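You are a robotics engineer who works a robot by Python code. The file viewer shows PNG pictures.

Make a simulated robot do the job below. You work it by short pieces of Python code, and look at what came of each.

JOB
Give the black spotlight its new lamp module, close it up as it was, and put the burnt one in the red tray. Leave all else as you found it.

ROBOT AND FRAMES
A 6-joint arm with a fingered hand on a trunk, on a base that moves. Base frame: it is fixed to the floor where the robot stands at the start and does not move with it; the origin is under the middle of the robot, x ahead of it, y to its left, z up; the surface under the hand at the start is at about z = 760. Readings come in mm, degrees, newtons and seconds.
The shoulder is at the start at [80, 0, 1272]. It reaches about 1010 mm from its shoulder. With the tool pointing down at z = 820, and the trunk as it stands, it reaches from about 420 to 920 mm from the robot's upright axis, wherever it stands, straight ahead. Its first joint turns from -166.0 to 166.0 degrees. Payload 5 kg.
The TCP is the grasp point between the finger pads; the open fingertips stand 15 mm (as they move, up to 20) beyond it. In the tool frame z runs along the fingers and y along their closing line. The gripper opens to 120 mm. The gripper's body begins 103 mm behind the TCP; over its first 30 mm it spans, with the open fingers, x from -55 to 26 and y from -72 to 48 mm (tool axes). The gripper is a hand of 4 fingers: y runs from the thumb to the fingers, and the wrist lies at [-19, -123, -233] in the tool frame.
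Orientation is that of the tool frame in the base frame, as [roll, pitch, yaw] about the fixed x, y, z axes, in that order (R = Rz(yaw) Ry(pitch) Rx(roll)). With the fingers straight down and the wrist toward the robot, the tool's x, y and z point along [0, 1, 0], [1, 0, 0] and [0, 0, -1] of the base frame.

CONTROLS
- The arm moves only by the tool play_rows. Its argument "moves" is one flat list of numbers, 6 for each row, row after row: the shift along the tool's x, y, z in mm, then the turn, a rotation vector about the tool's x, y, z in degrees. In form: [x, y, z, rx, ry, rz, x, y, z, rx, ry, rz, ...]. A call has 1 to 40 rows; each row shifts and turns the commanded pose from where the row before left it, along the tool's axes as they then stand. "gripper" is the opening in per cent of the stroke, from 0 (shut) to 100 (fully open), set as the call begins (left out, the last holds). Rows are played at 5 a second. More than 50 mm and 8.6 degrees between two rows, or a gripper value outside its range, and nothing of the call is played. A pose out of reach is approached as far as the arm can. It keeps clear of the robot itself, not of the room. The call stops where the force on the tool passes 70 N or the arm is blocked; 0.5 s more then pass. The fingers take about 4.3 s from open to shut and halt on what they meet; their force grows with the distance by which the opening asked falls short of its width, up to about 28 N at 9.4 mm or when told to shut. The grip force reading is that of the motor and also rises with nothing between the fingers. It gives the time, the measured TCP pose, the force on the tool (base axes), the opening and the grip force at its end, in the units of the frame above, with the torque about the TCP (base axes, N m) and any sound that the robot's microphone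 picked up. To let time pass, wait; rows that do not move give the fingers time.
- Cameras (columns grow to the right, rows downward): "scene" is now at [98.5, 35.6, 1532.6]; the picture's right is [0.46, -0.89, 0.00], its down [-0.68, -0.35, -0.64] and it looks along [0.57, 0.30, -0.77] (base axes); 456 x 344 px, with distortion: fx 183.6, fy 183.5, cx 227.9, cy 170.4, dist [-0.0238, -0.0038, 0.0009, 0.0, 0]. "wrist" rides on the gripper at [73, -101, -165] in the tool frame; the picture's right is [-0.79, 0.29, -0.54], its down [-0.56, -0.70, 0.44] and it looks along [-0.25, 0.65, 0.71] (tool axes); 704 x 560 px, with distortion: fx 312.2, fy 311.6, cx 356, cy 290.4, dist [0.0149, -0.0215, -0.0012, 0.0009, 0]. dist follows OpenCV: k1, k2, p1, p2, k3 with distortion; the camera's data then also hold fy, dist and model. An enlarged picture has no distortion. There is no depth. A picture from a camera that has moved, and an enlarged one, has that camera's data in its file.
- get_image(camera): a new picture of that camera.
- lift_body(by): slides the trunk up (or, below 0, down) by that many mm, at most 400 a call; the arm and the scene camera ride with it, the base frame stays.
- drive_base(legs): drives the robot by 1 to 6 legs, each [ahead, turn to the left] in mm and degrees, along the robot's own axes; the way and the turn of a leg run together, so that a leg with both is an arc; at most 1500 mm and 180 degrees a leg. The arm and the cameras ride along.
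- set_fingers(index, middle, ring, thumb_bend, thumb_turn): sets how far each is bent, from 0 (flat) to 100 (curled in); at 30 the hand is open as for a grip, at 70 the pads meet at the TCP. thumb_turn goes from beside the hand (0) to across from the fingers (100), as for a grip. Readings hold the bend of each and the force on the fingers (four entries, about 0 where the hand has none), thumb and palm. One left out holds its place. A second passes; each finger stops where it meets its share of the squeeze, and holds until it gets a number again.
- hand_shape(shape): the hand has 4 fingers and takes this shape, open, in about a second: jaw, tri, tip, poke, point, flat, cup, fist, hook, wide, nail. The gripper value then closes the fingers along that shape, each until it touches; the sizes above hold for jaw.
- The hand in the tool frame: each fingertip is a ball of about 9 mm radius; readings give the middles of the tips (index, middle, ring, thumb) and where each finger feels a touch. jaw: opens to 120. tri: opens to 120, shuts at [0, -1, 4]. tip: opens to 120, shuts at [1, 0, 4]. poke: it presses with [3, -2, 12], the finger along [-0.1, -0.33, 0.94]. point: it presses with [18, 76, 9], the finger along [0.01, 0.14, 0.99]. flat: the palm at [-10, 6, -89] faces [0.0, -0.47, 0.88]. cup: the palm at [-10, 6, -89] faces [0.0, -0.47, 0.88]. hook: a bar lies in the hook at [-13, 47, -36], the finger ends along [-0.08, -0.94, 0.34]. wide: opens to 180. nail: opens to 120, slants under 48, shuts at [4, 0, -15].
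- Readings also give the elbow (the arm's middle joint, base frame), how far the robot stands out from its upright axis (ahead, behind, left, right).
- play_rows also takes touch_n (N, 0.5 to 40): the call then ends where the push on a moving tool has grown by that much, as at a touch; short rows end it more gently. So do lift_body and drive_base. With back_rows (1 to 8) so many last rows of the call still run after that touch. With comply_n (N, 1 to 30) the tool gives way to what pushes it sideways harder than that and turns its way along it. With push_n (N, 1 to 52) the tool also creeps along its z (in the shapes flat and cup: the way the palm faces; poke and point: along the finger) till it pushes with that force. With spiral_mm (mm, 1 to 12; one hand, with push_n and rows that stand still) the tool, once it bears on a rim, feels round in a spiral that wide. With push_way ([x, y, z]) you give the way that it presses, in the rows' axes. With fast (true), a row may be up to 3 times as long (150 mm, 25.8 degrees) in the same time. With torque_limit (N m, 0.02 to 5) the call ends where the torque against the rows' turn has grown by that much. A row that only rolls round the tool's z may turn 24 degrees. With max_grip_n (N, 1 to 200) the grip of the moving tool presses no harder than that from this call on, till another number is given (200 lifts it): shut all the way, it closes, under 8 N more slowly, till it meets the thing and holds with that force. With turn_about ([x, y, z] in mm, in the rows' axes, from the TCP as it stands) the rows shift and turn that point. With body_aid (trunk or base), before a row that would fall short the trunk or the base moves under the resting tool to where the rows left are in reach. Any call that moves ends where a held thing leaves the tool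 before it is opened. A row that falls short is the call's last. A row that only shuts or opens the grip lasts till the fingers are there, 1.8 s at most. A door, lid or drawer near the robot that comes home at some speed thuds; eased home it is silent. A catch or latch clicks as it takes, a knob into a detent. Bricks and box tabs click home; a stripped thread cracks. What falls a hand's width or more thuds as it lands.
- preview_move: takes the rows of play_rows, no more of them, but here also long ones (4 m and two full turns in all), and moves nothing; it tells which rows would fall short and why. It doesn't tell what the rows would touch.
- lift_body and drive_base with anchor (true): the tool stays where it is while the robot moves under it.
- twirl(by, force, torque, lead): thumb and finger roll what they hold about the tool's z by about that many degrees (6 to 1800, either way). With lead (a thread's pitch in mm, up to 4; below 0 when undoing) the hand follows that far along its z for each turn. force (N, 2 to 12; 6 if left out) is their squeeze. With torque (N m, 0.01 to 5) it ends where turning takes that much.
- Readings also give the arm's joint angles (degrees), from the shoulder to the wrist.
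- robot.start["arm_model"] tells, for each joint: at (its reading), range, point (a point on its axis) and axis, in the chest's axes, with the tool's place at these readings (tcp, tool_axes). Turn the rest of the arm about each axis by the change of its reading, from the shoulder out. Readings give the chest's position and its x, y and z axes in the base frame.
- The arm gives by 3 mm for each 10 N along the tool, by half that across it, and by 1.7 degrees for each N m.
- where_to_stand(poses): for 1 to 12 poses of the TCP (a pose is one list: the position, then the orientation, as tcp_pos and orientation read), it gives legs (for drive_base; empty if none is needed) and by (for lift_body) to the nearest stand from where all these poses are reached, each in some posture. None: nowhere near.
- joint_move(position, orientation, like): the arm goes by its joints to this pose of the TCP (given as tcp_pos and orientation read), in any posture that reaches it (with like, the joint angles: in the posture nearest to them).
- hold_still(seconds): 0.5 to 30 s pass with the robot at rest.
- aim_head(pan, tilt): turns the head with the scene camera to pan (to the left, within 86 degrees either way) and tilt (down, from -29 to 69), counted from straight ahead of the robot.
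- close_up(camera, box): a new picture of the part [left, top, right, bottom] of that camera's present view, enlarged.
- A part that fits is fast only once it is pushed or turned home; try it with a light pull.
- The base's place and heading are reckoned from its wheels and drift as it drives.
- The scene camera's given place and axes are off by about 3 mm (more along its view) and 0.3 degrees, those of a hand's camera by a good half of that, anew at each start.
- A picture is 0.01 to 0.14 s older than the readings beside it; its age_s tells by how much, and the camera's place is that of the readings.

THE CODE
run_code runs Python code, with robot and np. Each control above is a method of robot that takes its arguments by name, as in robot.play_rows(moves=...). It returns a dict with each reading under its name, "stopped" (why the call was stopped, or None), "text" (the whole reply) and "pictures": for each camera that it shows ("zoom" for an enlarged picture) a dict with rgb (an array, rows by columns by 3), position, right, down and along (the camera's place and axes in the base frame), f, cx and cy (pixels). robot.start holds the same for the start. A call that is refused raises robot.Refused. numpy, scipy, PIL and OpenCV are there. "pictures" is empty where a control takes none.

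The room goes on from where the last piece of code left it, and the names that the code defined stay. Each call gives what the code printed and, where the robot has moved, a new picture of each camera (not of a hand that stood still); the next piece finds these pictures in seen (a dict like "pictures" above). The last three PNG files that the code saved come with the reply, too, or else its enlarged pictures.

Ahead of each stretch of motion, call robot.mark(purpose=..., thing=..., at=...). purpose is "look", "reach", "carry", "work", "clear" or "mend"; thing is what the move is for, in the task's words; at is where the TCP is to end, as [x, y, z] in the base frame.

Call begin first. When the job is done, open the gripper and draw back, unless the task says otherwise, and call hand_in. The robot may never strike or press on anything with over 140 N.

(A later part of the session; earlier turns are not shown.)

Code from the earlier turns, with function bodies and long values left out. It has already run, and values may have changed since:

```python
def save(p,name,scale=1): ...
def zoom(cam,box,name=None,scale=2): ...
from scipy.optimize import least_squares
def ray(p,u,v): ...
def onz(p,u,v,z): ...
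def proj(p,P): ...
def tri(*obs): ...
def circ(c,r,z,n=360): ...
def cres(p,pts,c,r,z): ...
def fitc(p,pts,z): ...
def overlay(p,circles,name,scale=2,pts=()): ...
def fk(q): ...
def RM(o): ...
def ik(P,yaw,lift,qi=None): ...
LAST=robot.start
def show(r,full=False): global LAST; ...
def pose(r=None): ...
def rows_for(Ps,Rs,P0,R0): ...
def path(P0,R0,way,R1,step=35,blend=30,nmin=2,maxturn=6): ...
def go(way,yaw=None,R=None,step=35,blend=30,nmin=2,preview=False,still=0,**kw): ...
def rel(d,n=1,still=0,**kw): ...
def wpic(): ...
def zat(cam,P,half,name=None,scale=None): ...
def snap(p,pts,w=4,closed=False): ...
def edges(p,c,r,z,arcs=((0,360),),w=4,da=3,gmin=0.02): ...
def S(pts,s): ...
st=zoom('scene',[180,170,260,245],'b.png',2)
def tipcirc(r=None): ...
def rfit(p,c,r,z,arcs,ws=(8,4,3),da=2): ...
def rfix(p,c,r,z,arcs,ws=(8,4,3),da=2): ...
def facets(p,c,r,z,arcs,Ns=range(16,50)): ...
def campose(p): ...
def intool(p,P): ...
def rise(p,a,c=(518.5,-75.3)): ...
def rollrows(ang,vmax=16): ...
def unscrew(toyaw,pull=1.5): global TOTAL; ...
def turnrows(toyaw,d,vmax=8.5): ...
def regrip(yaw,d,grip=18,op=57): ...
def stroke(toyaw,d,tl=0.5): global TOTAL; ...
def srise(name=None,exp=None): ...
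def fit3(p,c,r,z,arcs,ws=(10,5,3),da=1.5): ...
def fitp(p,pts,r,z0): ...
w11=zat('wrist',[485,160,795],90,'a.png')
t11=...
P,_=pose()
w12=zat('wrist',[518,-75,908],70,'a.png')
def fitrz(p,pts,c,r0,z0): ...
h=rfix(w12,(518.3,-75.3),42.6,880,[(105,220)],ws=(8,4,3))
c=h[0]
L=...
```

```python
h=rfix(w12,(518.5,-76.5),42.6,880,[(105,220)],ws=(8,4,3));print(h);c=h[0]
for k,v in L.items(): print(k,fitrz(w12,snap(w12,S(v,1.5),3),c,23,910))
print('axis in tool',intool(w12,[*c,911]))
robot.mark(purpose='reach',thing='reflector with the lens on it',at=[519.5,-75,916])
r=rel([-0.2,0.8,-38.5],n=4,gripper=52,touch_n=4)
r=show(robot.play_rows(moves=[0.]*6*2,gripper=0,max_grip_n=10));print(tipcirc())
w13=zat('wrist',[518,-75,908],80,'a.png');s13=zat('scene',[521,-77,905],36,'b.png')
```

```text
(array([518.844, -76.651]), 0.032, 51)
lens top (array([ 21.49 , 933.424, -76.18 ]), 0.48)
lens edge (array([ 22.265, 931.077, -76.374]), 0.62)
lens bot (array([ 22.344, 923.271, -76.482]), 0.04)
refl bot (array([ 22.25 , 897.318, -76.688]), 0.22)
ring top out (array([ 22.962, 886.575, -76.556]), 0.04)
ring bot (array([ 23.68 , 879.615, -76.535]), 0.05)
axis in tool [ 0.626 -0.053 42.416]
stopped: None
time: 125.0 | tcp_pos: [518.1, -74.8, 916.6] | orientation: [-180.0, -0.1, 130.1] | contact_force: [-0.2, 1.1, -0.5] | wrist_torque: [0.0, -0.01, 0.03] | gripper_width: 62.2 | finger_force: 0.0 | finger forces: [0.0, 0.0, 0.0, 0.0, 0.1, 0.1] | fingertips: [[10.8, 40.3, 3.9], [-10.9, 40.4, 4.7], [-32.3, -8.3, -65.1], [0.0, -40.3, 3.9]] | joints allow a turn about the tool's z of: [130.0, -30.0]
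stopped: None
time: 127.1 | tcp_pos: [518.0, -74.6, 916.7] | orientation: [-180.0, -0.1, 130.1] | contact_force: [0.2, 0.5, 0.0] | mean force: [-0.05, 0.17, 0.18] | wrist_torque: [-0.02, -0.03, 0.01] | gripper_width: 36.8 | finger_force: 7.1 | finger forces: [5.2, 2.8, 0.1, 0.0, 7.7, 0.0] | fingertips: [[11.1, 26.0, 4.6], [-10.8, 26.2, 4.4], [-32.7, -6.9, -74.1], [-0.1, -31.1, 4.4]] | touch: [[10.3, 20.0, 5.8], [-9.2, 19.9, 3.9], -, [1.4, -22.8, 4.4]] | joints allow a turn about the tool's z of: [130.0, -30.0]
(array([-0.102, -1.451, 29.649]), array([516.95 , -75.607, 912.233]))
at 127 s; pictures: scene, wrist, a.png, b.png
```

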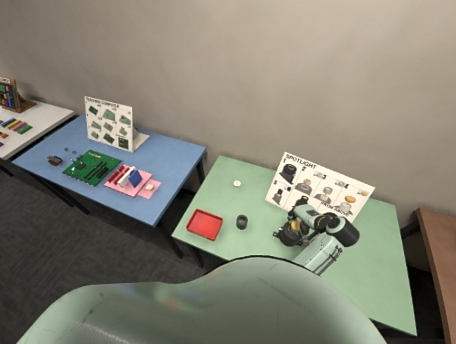

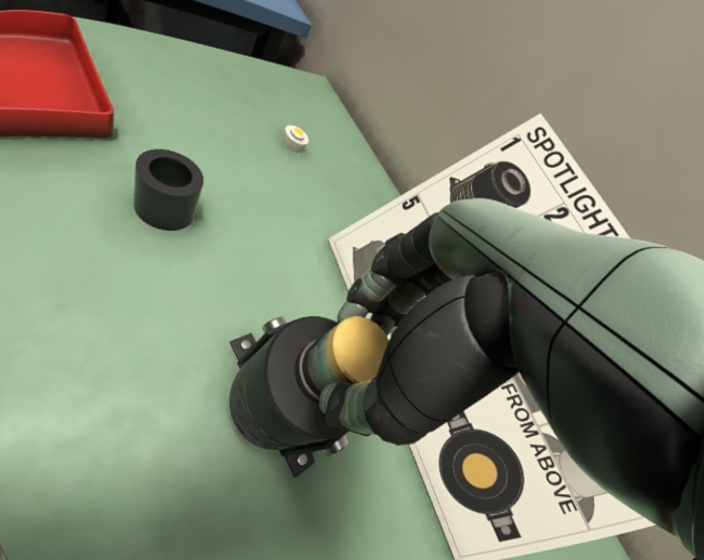

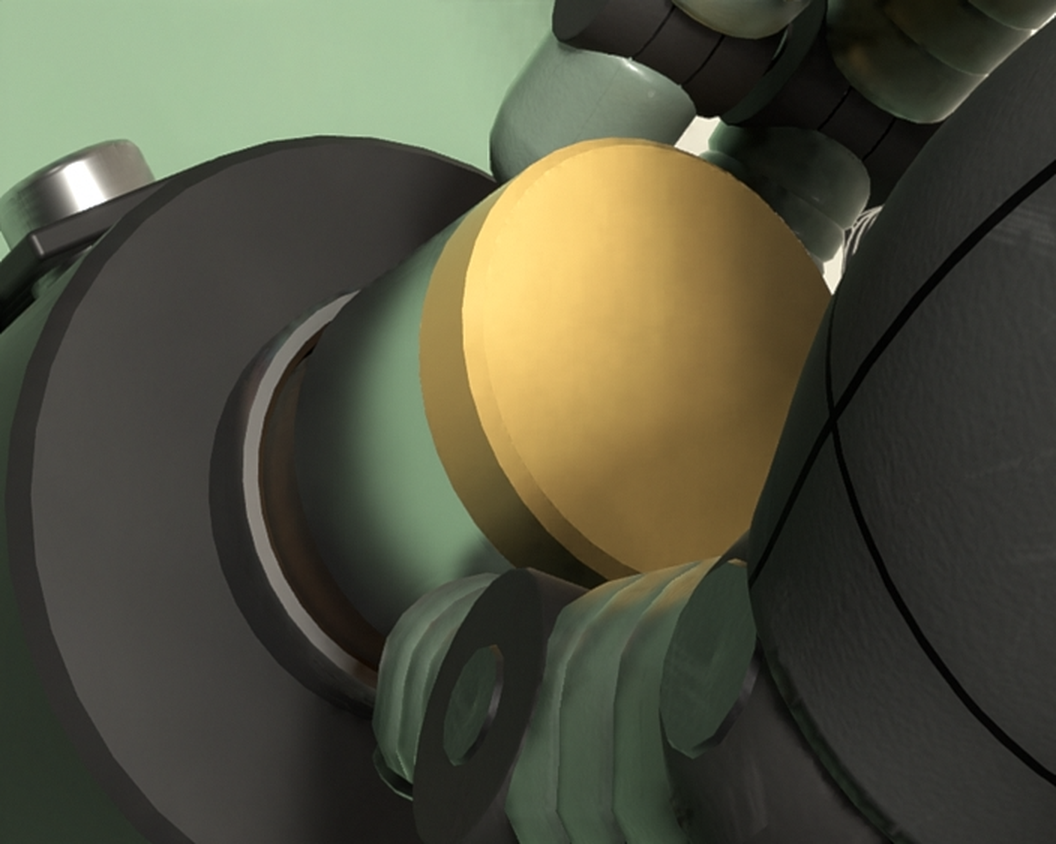

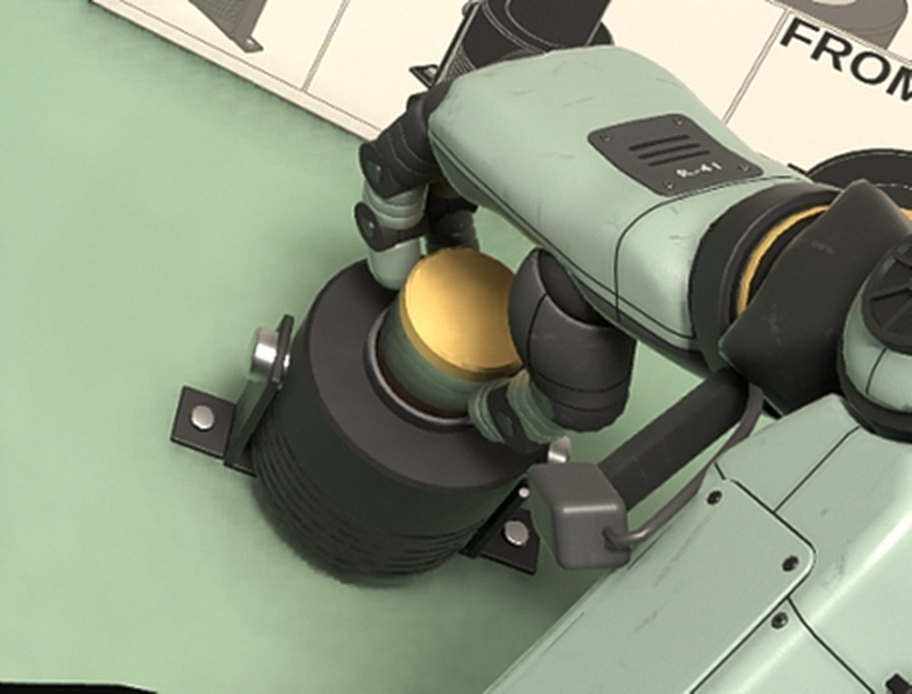

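```python
def axis_in(p,a=0,c0=(518.4,-75.6)):
    best=None
    for dx in (-1.5,0,1.5):
        for dy in (-1.5,0,1.5):
            try: q=rfix(p,(c0[0]+dx,c0[1]+dy),42.6,880,[(105+a,235+a)],ws=(5,3,3))
            except Exception: continue
            try: q2=rfix(p,q[0],44.55,878,[(80+a,112+a),(140+a,235+a)],ws=(3,3))
            except Exception: continue
            sc_=q[2]+q2[2]-200*(q[1]+q2[1])-30*np.linalg.norm(q[0]-q2[0])
            if best is None or sc_>best[0]: best=(sc_,q,q2)
    print('axis',best[1],best[2]);return (best[1][0]+best[2][0])/2
c=axis_in(w13);print(campose(w13))
print('lens bot',rfix(w13,c,22.3,923.4,[(125,225)]),'refl bot',rfix(w13,c,22.3,897.5,[(130,225)],ws=(4,3)),'ring',rfix(w13,c,22.96,886.6,[(125,235)],ws=(4,3)))
REFL_HOME=LAST
robot.mark(purpose='carry',thing='reflector with the lens on it',at=[575,115,784])
r=rel([0,0,22],n=6,touch_n=4,still=2)
w14=zat('wrist',[518,-75,915],80,'a.png');s14=zat('scene',[521,-77,905],36,'b.png')
```

```text
axis (array([519.307, -76.451]), 0.024, 53) (array([519.276, -76.486]), 0.031, 48)
(array([518.877, -75.931, 915.442]), array([179.913,  -0.08 , 130.066]))
lens bot (array([519.243, -76.701]), 0.02, 46) refl bot (array([519.117, -76.719]), 0.027, 47) ring (array([519.352, -76.408]), 0.023, 51)
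stopped: None
time: 128.8 | tcp_pos: [518.9, -75.1, 939.6] | orientation: [-180.0, -0.1, 130.1] | contact_force: [-0.4, -0.1, -0.6] | mean force: [-0.05, -0.08, -0.55] | wrist_torque: [-0.03, 0.0, 0.02] | gripper_width: 36.8 | finger_force: 6.5 | finger forces: [5.2, 2.7, 0.0, 0.0, 7.8, 0.1] | fingertips: [[11.1, 26.0, 4.6], [-10.8, 26.2, 4.4], [-32.7, -5.0, -77.8], [-0.1, -31.1, 4.4]] | touch: [[10.3, 19.8, 4.9], [-9.5, 19.3, 3.7], -, [0.3, -22.5, 3.9]] | joints allow a turn about the tool's z of: [120.0, -20.0]
at 129 s; pictures: scene, wrist, a.png, b.png
```

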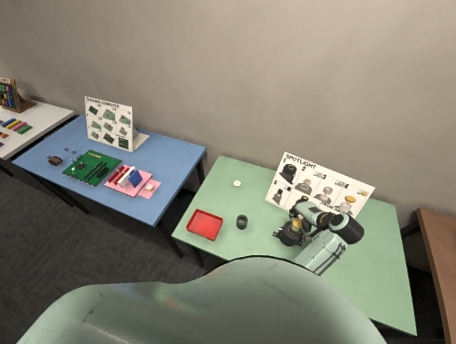

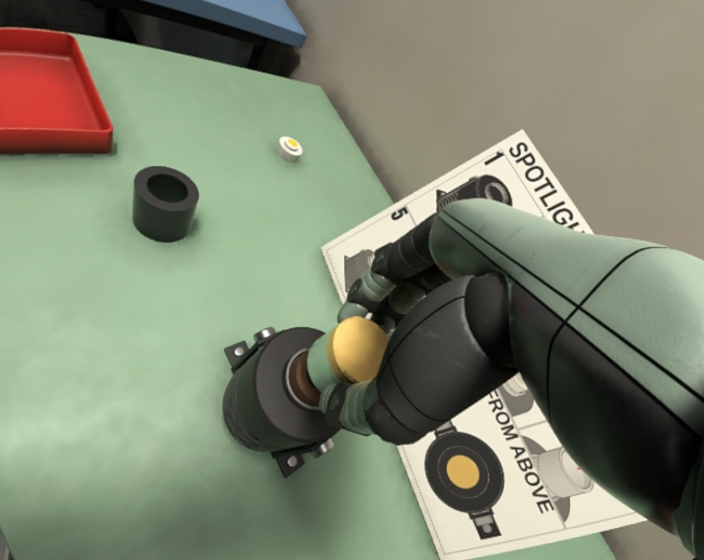

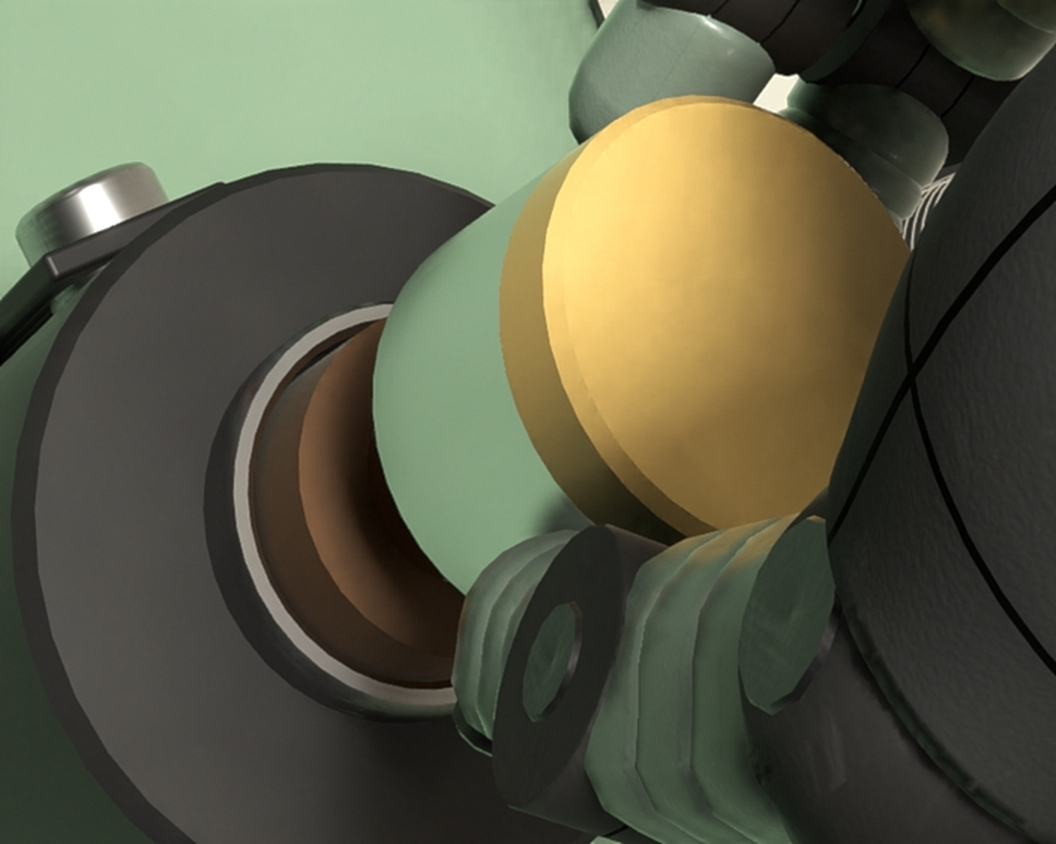

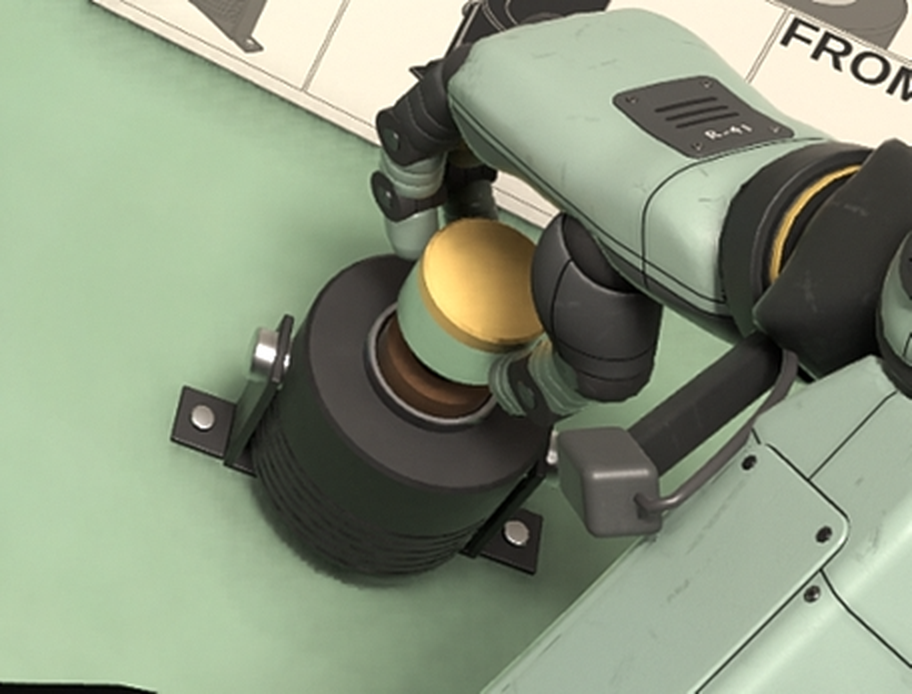

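```python
REFL_ABOVE=LAST
r=go([[548,25,950],[575,115,890],[575,115,793]],blend=[45,55],step=34)
r=rel([0,0,-16],n=8,touch_n=2.0)
w15=zat('wrist',[575,115,780],80,'a.png');s15=zat('scene',[521,-77,890],30,'b.png')
print(campose(w15),tipcirc())
```

```text
stopped: None
time: 131.7 | tcp_pos: [575.1, 114.4, 792.0] | orientation: [-180.0, -0.1, 130.1] | contact_force: [0.6, 0.3, -0.1] | wrist_torque: [0.01, 0.01, -0.01] | gripper_width: 34.0 | finger_force: 9.8 | finger forces: [5.7, 4.0, 0.0, 0.0, 9.9, 0.1] | fingertips: [[11.1, 26.0, 4.6], [-11.5, 25.8, 4.0], [-32.7, -5.0, -77.8], [0.1, -30.6, 3.8]] | touch: [[8.8, 20.6, 5.3], [-9.5, 18.8, 3.7], -, [2.1, -23.1, 4.3]] | joints allow a turn about the tool's z of: [190.0, -140.0]
stopped: stopped in row 7: the force on the tool changed by as much as was asked; the commanded pose now lies on the row's line, as far along as the tool got
time: 133.6 | tcp_pos: [575.5, 113.8, 782.8] | orientation: [-180.0, -0.1, 130.1] | contact_force: [0.5, -0.2, 0.7] | wrist_torque: [0.02, -0.01, -0.03] | gripper_width: 34.1 | finger_force: 10.3 | finger forces: [6.0, 4.1, 0.0, 0.0, 10.1, 0.1] | fingertips: [[11.1, 26.0, 4.6], [-12.0, 25.0, 3.3], [-32.7, -5.0, -77.8], [0.5, -31.2, 4.0]] | touch: [[9.1, 19.6, 5.2], [-9.9, 19.7, 3.9], -, [1.2, -22.7, 4.3]] | joints allow a turn about the tool's z of: [190.0, -140.0] | stopped in row 7: the force on the tool changed by as much as was asked; the commanded pose now lies on the row's line, as far along as the tool got
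(array([574.331, 114.924, 781.17 ]), array([-179.983,   -0.145,  130.068])) (array([ 0.726, -1.66 , 29.541]), array([573.759, 113.291, 778.835]))
at 134 s; pictures: scene, wrist, a.png, b.png
```

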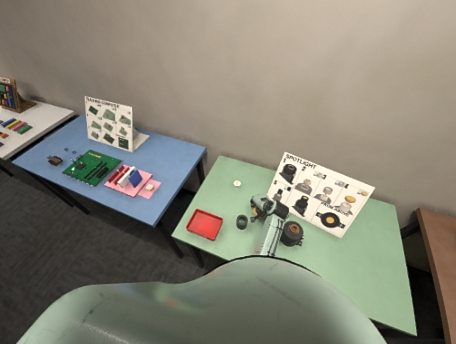

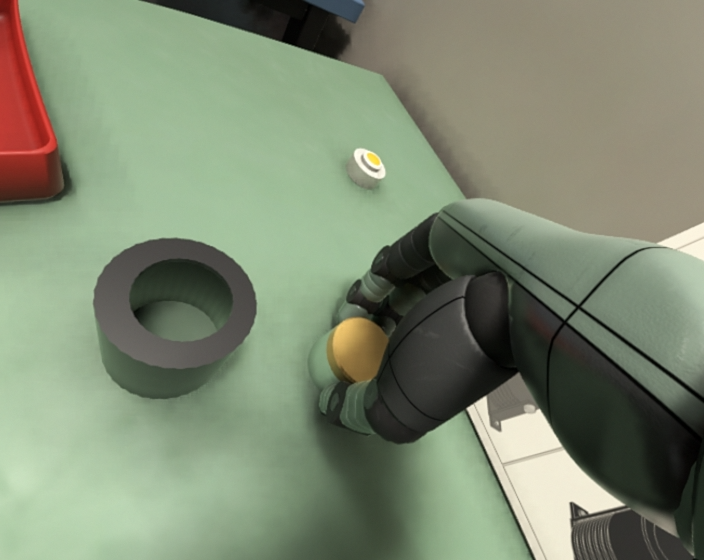

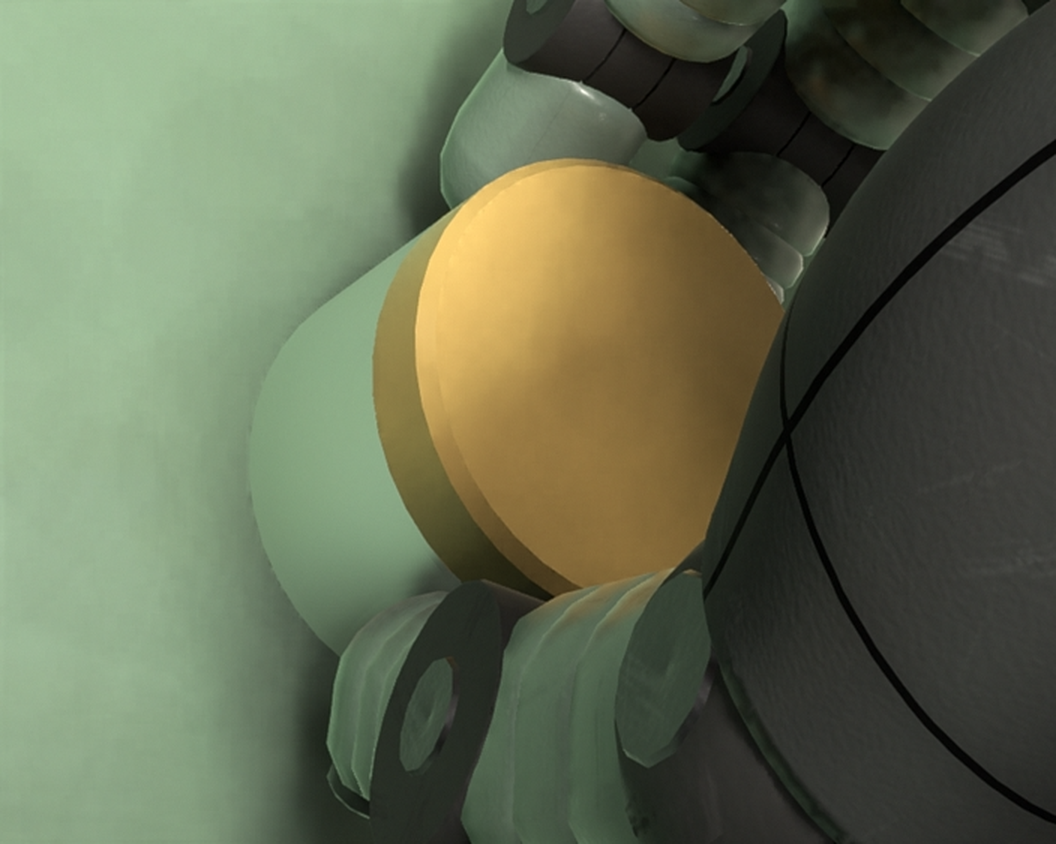

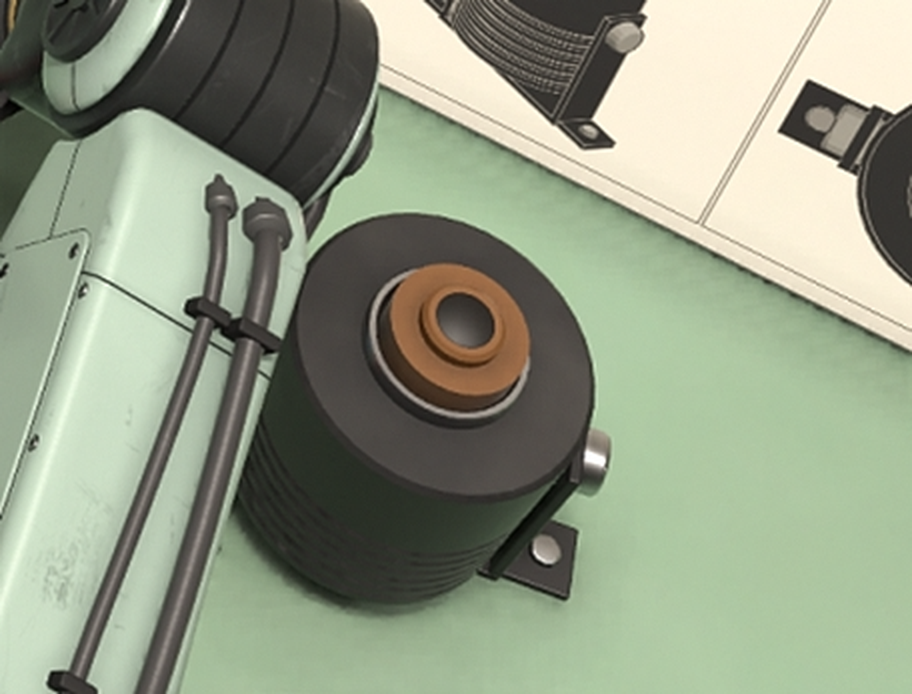

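```python
REFL_SET=LAST
w15m=zat('wrist',[705,290,778],45,'c.png',1)
robot.mark(purpose='clear',thing='reflector with the lens on it',at=[575,114,850])
r=show(robot.play_rows(moves=[0.]*6,gripper=50))
robot.mark(purpose='reach',thing='burnt lamp module',at=[519,-75,899])
P,_=pose()
r=go([[P[0],P[1],885],[548,25,950],[519,-75,950],[519,-75,922]],blend=[50,40,26],step=36,still=1)
w16=zat('wrist',[518,-75,905],80,'a.png');s16=zat('scene',[521,-77,905],36,'b.png')
c=axis_in(w16);print(campose(w16),intool(w16,[*c,895]))
```

```text
stopped: None
time: 135.3 | tcp_pos: [575.6, 113.8, 782.5] | orientation: [-180.0, -0.1, 130.1] | contact_force: [-0.8, 0.1, 0.5] | mean force: [0.02, -0.15, 0.23] | wrist_torque: [0.0, -0.03, -0.03] | gripper_width: 60.2 | finger_force: 0.1 | finger forces: [0.1, 0.0, 0.0, 0.0, 0.0, 0.0] | fingertips: [[12.4, 38.5, 4.5], [-10.9, 39.2, 4.4], [-32.8, -7.7, -65.9], [0.1, -41.5, 4.1]] | joints allow a turn about the tool's z of: [190.0, -140.0]
stopped: None
time: 138.1 | tcp_pos: [517.3, -74.0, 922.1] | orientation: [-179.9, -0.1, 129.5] | contact_force: [1.0, 0.4, 0.1] | wrist_torque: [0.01, -0.01, -0.01] | gripper_width: 59.6 | finger_force: 0.0 | finger forces: [0.1, 0.0, 0.0, 0.1, 0.0, 0.0] | fingertips: [[12.4, 38.5, 4.5], [-10.9, 39.2, 4.4], [-32.8, -7.7, -65.9], [-0.3, -39.9, 3.7]] | joints allow a turn about the tool's z of: [120.0, -30.0]
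axis (array([517.823, -75.624]), 0.03, 54) (array([517.802, -75.692]), 0.038, 48)
(array([517.258, -73.77 , 922.59 ]), array([-179.877,   -0.145,  129.74 ])) [-1.876 -0.721 27.587]
at 138 s; pictures: scene, wrist, c.png, a.png, b.png
```

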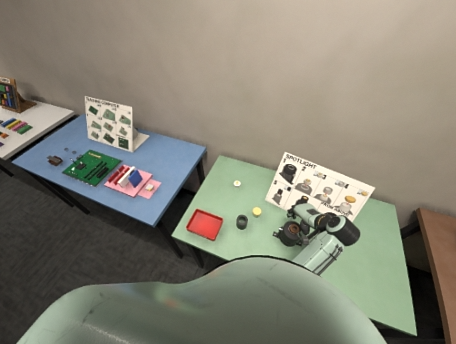

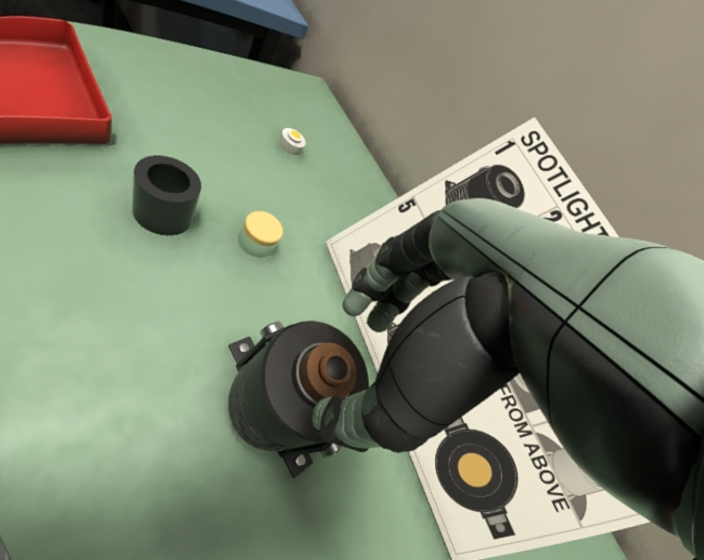

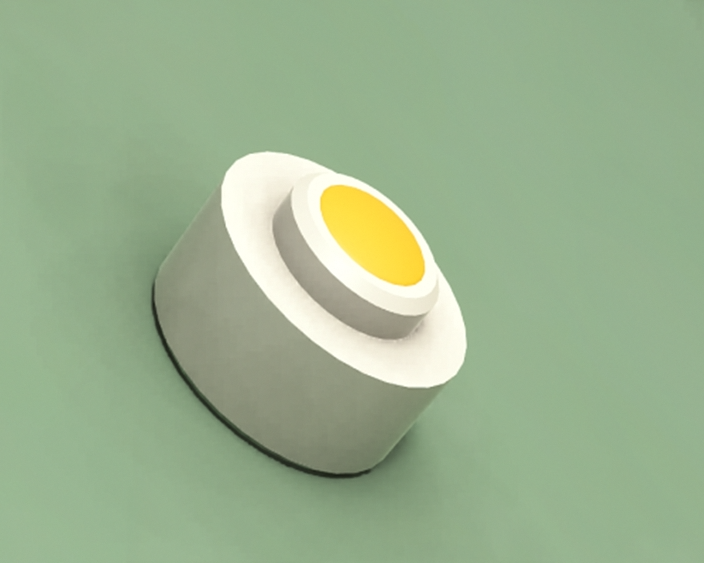

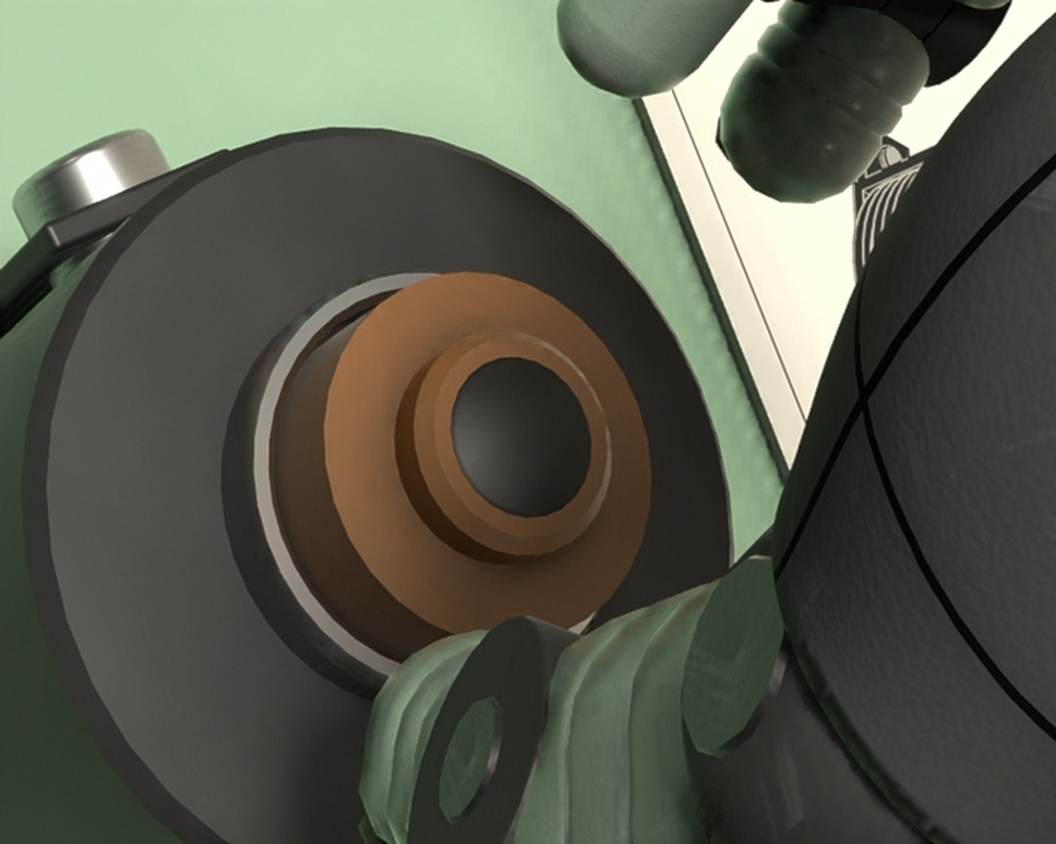

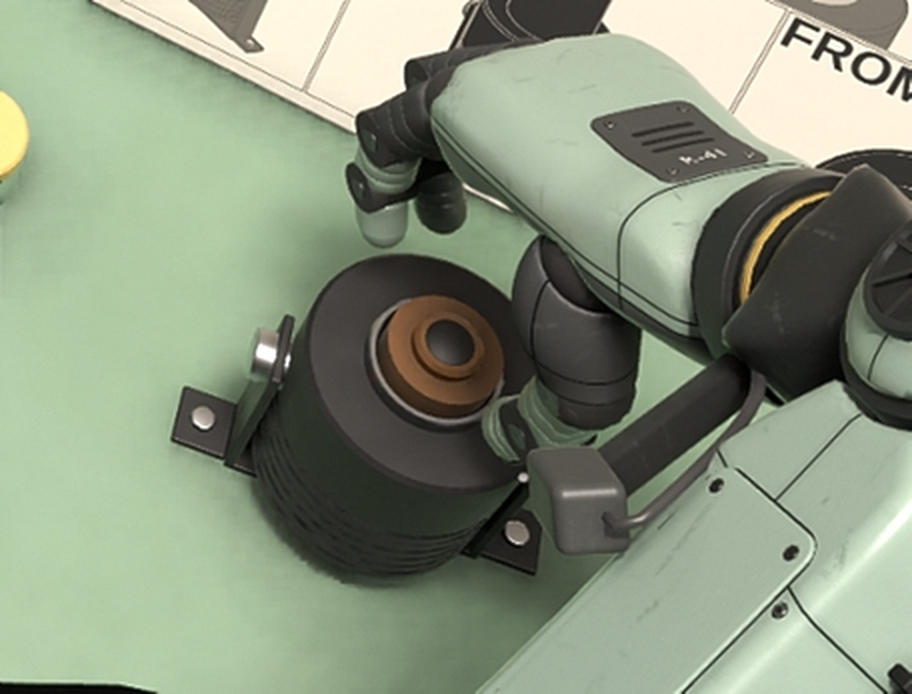

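```python
T,e=campose(w16);Rt=RM(e)
for nm,pts,ref in (('index',[(558,20),(566,52),(590,80),(632,97),(672,85)],(11.2,39,4.6)),('middle',[(721,110),(721,145),(745,182),(790,201),(825,199),(853,182)],(-11.1,39.2,4.6))):
    D=np.array([ray(w16,u,v)[1] for u,v in S(pts,1.5)]);n=np.linalg.lstsq(D,np.ones(len(D)),rcond=None)[0];ca=1/np.linalg.norm(n);n*=ca
    o=Rt.T@(w16['position']-T);d=Rt.T@n;dist=(np.array(ref)-o)@d
    print(nm,'radius',dist*np.sqrt(1-ca*ca),'seen - told',o+d*dist-ref,'dir',d)
mt16=snap(w16,S([(324,425),(335,360),(370,310),(420,278),(480,272),(545,292),(605,350),(640,420),(651,490),(635,565),(595,615),(440,630),(385,585),(342,510)],1.5),3)
print('module top',fitrz(w16,mt16,c,20,898),c)
bb16=snap(w16,S([(395,435),(403,392),(422,365),(403,485),(430,527),(470,556),(515,564)],1.5),3);print('boss bot',fitrz(w16,bb16,c,12,898))
be16=snap(w16,S([(414,430),(425,380),(455,345),(422,475),(450,520),(490,548),(530,555),(575,538),(603,500),(611,450)],1.5),3);print('boss edge',fitrz(w16,be16,c,12,902))
by16=snap(w16,S([(451,425),(462,382),(510,356),(560,378),(590,440),(578,495),(533,518),(480,495)],1.5),3);print('chip',fitrz(w16,by16,c,9,904))
print('ring out',rfit(w16,c,22.96,886.6,[(90,235)],ws=(4,3)),'ring in',rfit(w16,c,21.1,886.6,[(90,220)],ws=(4,3)),'h3',fit3(w16,c,44.55,878,[(-20,112),(140,235)],ws=(4,3)))
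```

```text
index radius 8.398065858562287 seen - told [-1.416  1.518 -1.8  ] dir [-0.273  0.619  0.737]
middle radius 8.965500381683816 seen - told [-1.848  1.895 -2.544] dir [-0.361  0.603  0.711]
module top (array([ 19.907, 897.048, -75.79 ]), 0.59) [517.812 -75.658]
boss bot (array([ 11.912, 897.078, -75.847]), 0.03)
boss edge (array([ 11.918, 901.467, -75.843]), 0.03)
chip (array([  8.44 , 902.965, -75.874]), 0.03)
ring out (array([517.881, -75.561,  22.993]), 0.017, 70) ring in (array([517.893, -75.563,  21.292]), 0.019, 65) h3 (array([518.239, -75.447, 876.815]), 0.058, 130)
at 138 s; pictures: none, as the robot has not moved
```

```python
robot.mark(purpose='reach',thing='burnt lamp module',at=[517.6,-75.4,896])
r=show(robot.play_rows(moves=[-1.3/4,-0.8/4,26.3/4,0,0,0]*4,gripper=45,touch_n=3))
r=show(robot.play_rows(moves=[0.]*6*3,gripper=0,max_grip_n=10));print(tipcirc())
w17=zat('wrist',[518,-75,895],80,'a.png');s17=zat('scene',[521,-77,895],30,'b.png')
c=axis_in(w17);print(campose(w17),intool(w17,[*c,897]))
```

```text
stopped: None
time: 139.6 | tcp_pos: [517.5, -75.8, 896.4] | orientation: [-179.8, -0.1, 129.5] | contact_force: [-0.2, -0.2, 0.0] | wrist_torque: [0.0, -0.01, 0.01] | gripper_width: 54.8 | finger_force: 0.1 | finger forces: [0.0, 0.1, 0.0, 0.0, 0.1, 0.1] | fingertips: [[10.8, 35.5, 3.5], [-11.0, 35.5, 3.7], [-32.8, -7.6, -65.5], [0.4, -37.1, 3.3]] | joints allow a turn about the tool's z of: [130.0, -40.0]
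stopped: None
time: 141.9 | tcp_pos: [518.0, -75.9, 896.9] | orientation: [-179.9, 0.0, 129.5] | contact_force: [0.0, -0.2, 1.7] | mean force: [0.29, -0.07, 0.52] | wrist_torque: [-0.02, 0.02, 0.02] | gripper_width: 32.8 | finger_force: 8.3 | finger forces: [2.6, 4.6, 0.1, 0.1, 6.6, 0.0] | fingertips: [[10.8, 24.6, 5.5], [-11.2, 25.1, 5.0], [-33.4, -7.5, -75.7], [-0.5, -27.1, 2.2]] | touch: [[9.4, 17.7, 5.7], [-7.2, 21.3, 10.6], -, [0.0, -19.6, 2.9]] | joints allow a turn about the tool's z of: [130.0, -40.0]
(array([-0.764,  0.043, 27.144]), array([518.513, -76.467, 892.667]))
axis (array([519.937, -75.392]), 0.031, 54) (array([519.906, -75.442]), 0.041, 50)
(array([519.463, -74.954, 895.55 ]), array([-179.872,   -0.09 ,  129.632])) [-0.647  0.054 -1.451]
at 142 s; pictures: scene, wrist, a.png, b.png
```

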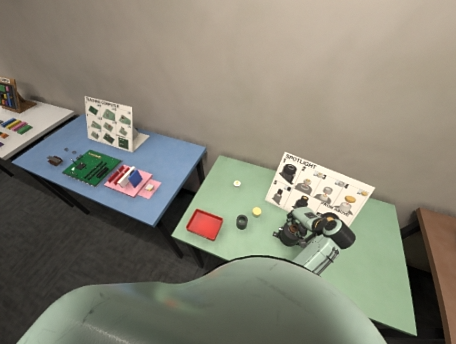

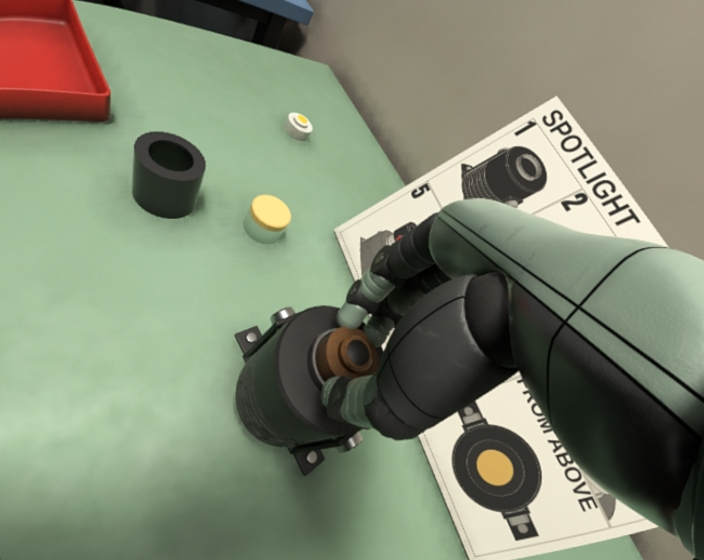

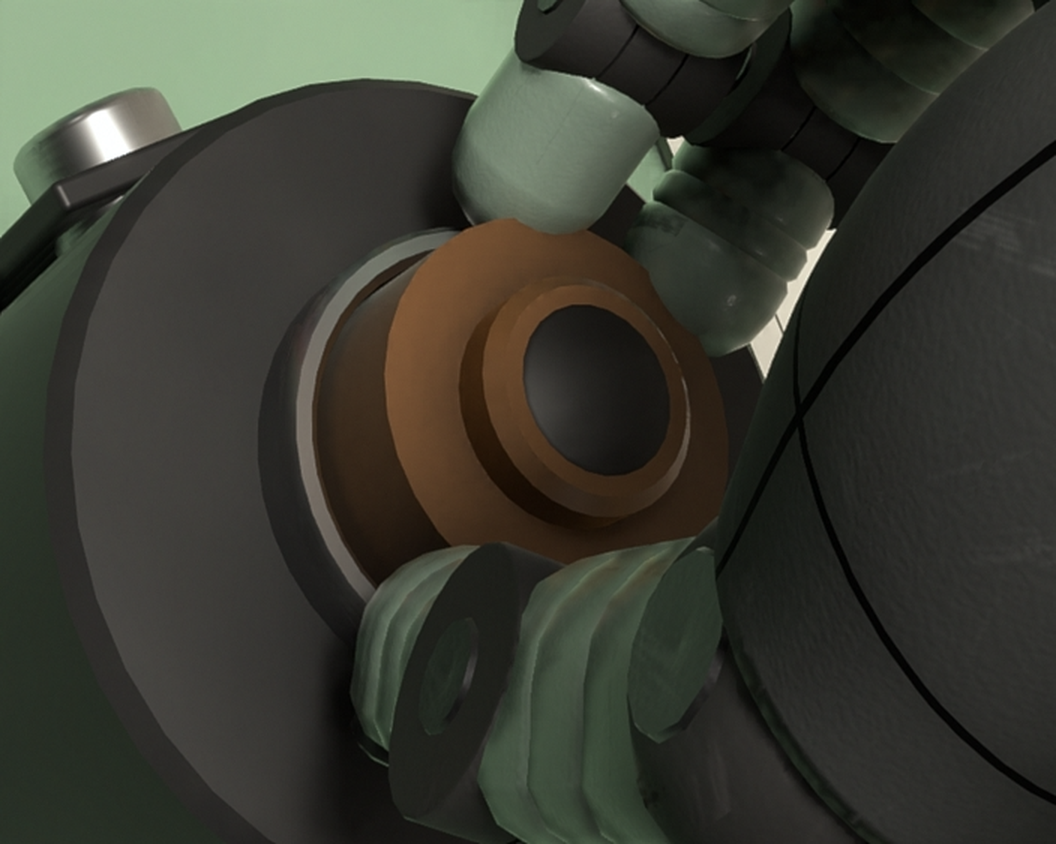

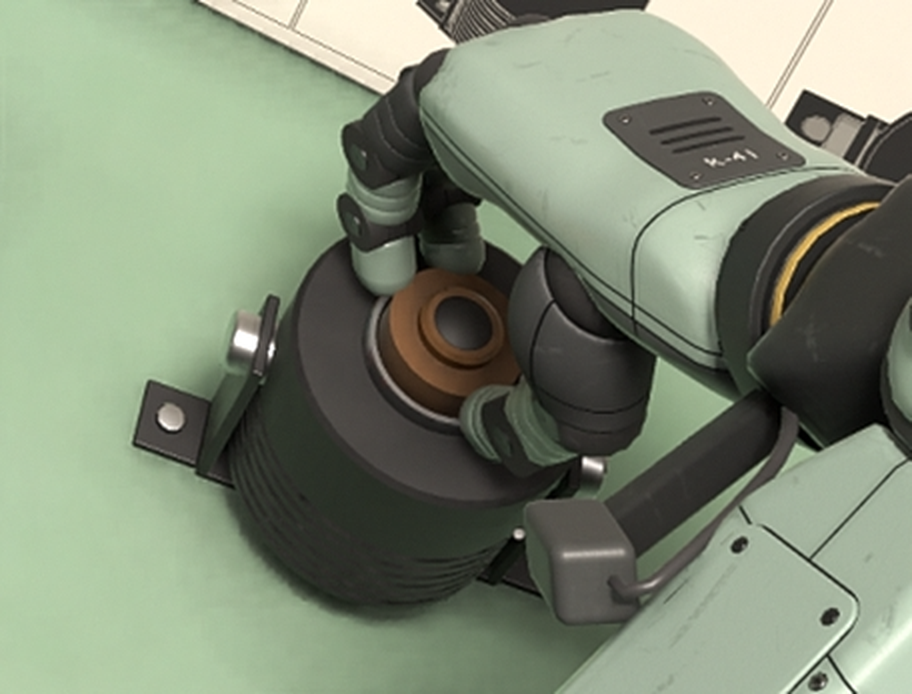

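```python
MOD_HOME=LAST
robot.mark(purpose='carry',thing='burnt lamp module',at=[392,326,785])
r=show(robot.play_rows(moves=[0,0,-1,0,0,0]*2+[0,0,-2,0,0,0]+[0,0,-4,0,0,0]*5+[0.]*12,touch_n=5));print(tipcirc())
w18=zat('wrist',[518,-75,900],80,'a.png');s18=zat('scene',[521,-77,895],30,'b.png')
c=axis_in(w18);print(campose(w18),intool(w18,[*c,897]))
for z in (790,795,800): print(z,[onz(st,u/2,v/2,z)[:2] for u,v in [(238,353),(488,443),(404,645),(137,535)]])
```

```text
stopped: None
time: 144.1 | tcp_pos: [517.9, -75.1, 920.7] | orientation: [-179.8, -0.1, 129.5] | contact_force: [-0.3, -0.2, 0.3] | mean force: [-0.13, 0.16, -0.55] | wrist_torque: [0.02, -0.03, -0.02] | gripper_width: 31.5 | finger_force: 10.1 | finger forces: [2.9, 4.3, 0.0, 0.0, 8.1, 0.0] | fingertips: [[11.9, 24.7, 4.6], [-12.0, 24.9, 4.7], [-33.3, -5.3, -76.8], [0.6, -26.7, 4.2]] | touch: [[8.9, 18.0, 5.7], [-9.4, 18.1, 4.7], -, [0.2, -19.0, 4.1]] | joints allow a turn about the tool's z of: [120.0, -30.0]
(array([-0.254,  0.43 , 27.143]), array([518.376, -75.026, 916.198]))
axis (array([519.506, -75.451]), 0.021, 56) (array([519.487, -75.502]), 0.048, 49)
(array([518.637, -74.66 , 919.79 ]), array([-179.848,   -0.023,  129.67 ])) [-1.186  0.201 22.789]
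790 [array([448.044, 410.22 ]), array([465.91 , 252.597]), array([345.733, 237.735]), array([329.969, 397.22 ])]
795 [array([446.087, 408.122]), array([463.853, 251.381]), array([344.349, 236.602]), array([328.672, 395.194])]
800 [array([444.129, 406.023]), array([461.796, 250.165]), array([342.965, 235.469]), array([327.376, 393.168])]
at 144 s; pictures: scene, wrist, a.png, b.png
```

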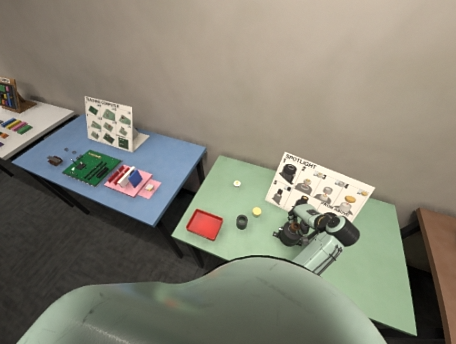

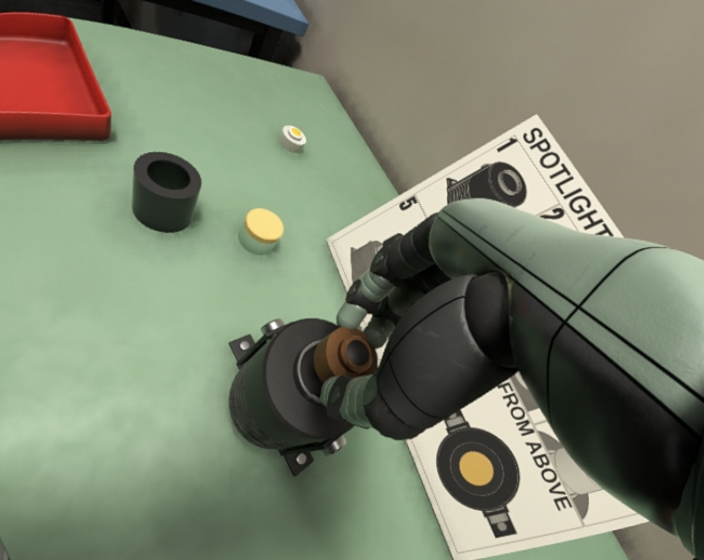

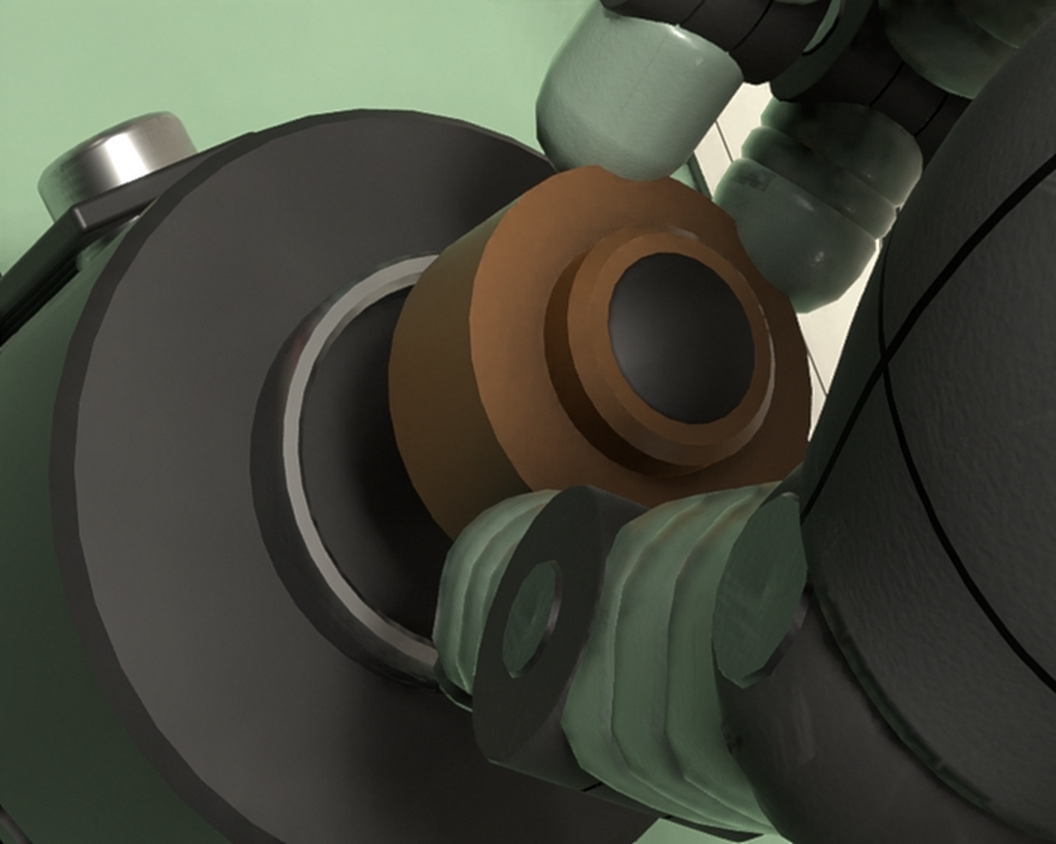

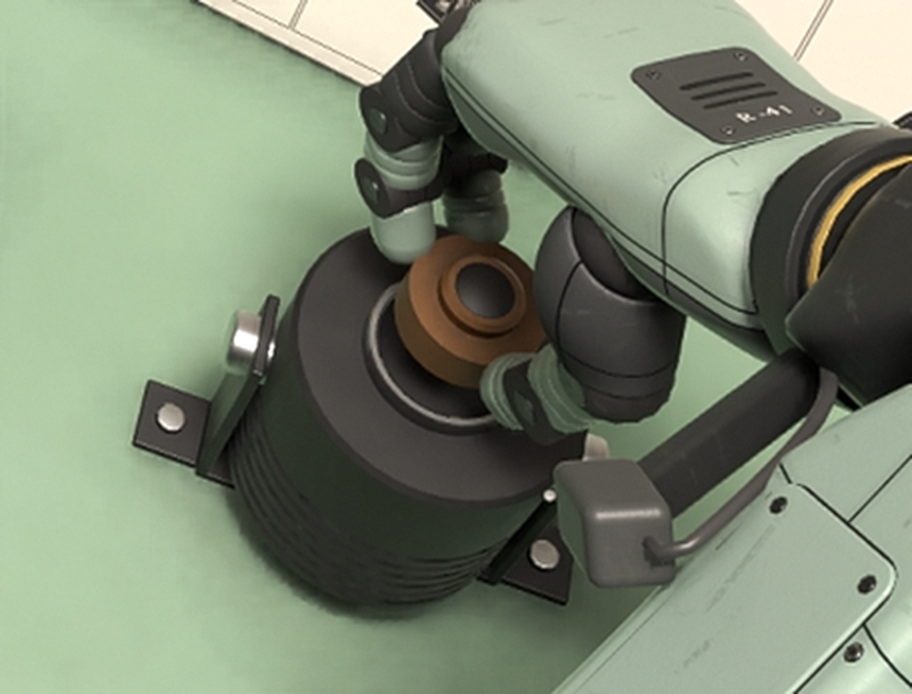

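```python
MOD_ABOVE=LAST
way=[[490,30,930],[392,323,885],[392,323,796]]
go(way,yaw=165,blend=[40,55],step=38,preview=True)
r=go(way,yaw=165,blend=[40,55],step=38)
r=rel([0,0,-20],n=8,touch_n=2.0)
w19=zat('wrist',[392,323,780],130,'a.png');s19=zat('scene',[521,-77,885],28,'b.png')
```

```text
17 every row is in reach
fingertips at the last pose, as now bent (base frame): [[386.0, 350.0, 789.0], [409.0, 343.0, 790.0], [422.0, 309.0, 872.0], [383.0, 297.0, 791.0]]
stopped: None
time: 147.8 | tcp_pos: [390.4, 322.3, 794.1] | orientation: [179.9, 0.4, 165.2] | contact_force: [0.2, 0.4, 0.4] | wrist_torque: [0.0, -0.02, 0.02] | gripper_width: 31.7 | finger_force: 10.1 | finger forces: [3.1, 4.7, 0.1, 0.0, 8.7, 0.1] | fingertips: [[11.9, 24.7, 4.6], [-12.0, 24.9, 4.7], [-33.3, -5.3, -76.8], [-0.1, -26.1, 2.8]] | touch: [[8.9, 17.7, 4.7], [-9.4, 18.3, 5.4], -, [0.3, -19.3, 2.6]] | joints allow a turn about the tool's z of: [140.0, -90.0]
stopped: stopped in row 6: the force on the tool changed by as much as was asked; the commanded pose now lies on the row's line, as far along as the tool got
time: 149.6 | tcp_pos: [391.5, 323.4, 783.7] | orientation: [179.8, 0.4, 165.1] | contact_force: [-0.1, -0.6, -0.2] | wrist_torque: [-0.02, -0.02, -0.01] | gripper_width: 32.6 | finger_force: 10.5 | finger forces: [3.3, 5.9, 0.0, 0.1, 9.5, 0.1] | fingertips: [[11.6, 25.0, 5.6], [-12.2, 23.8, 4.4], [-33.3, -5.3, -76.8], [0.3, -26.5, 3.1]] | touch: [[9.3, 17.9, 4.7], [-9.0, 18.0, 3.6], -, [-0.8, -18.8, 3.1]] | joints allow a turn about the tool's z of: [140.0, -100.0] | stopped in row 6: the force on the tool changed by as much as was asked; the commanded pose now lies on the row's line, as far along as the tool got
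at 150 s; pictures: scene, wrist, a.png, b.png
```

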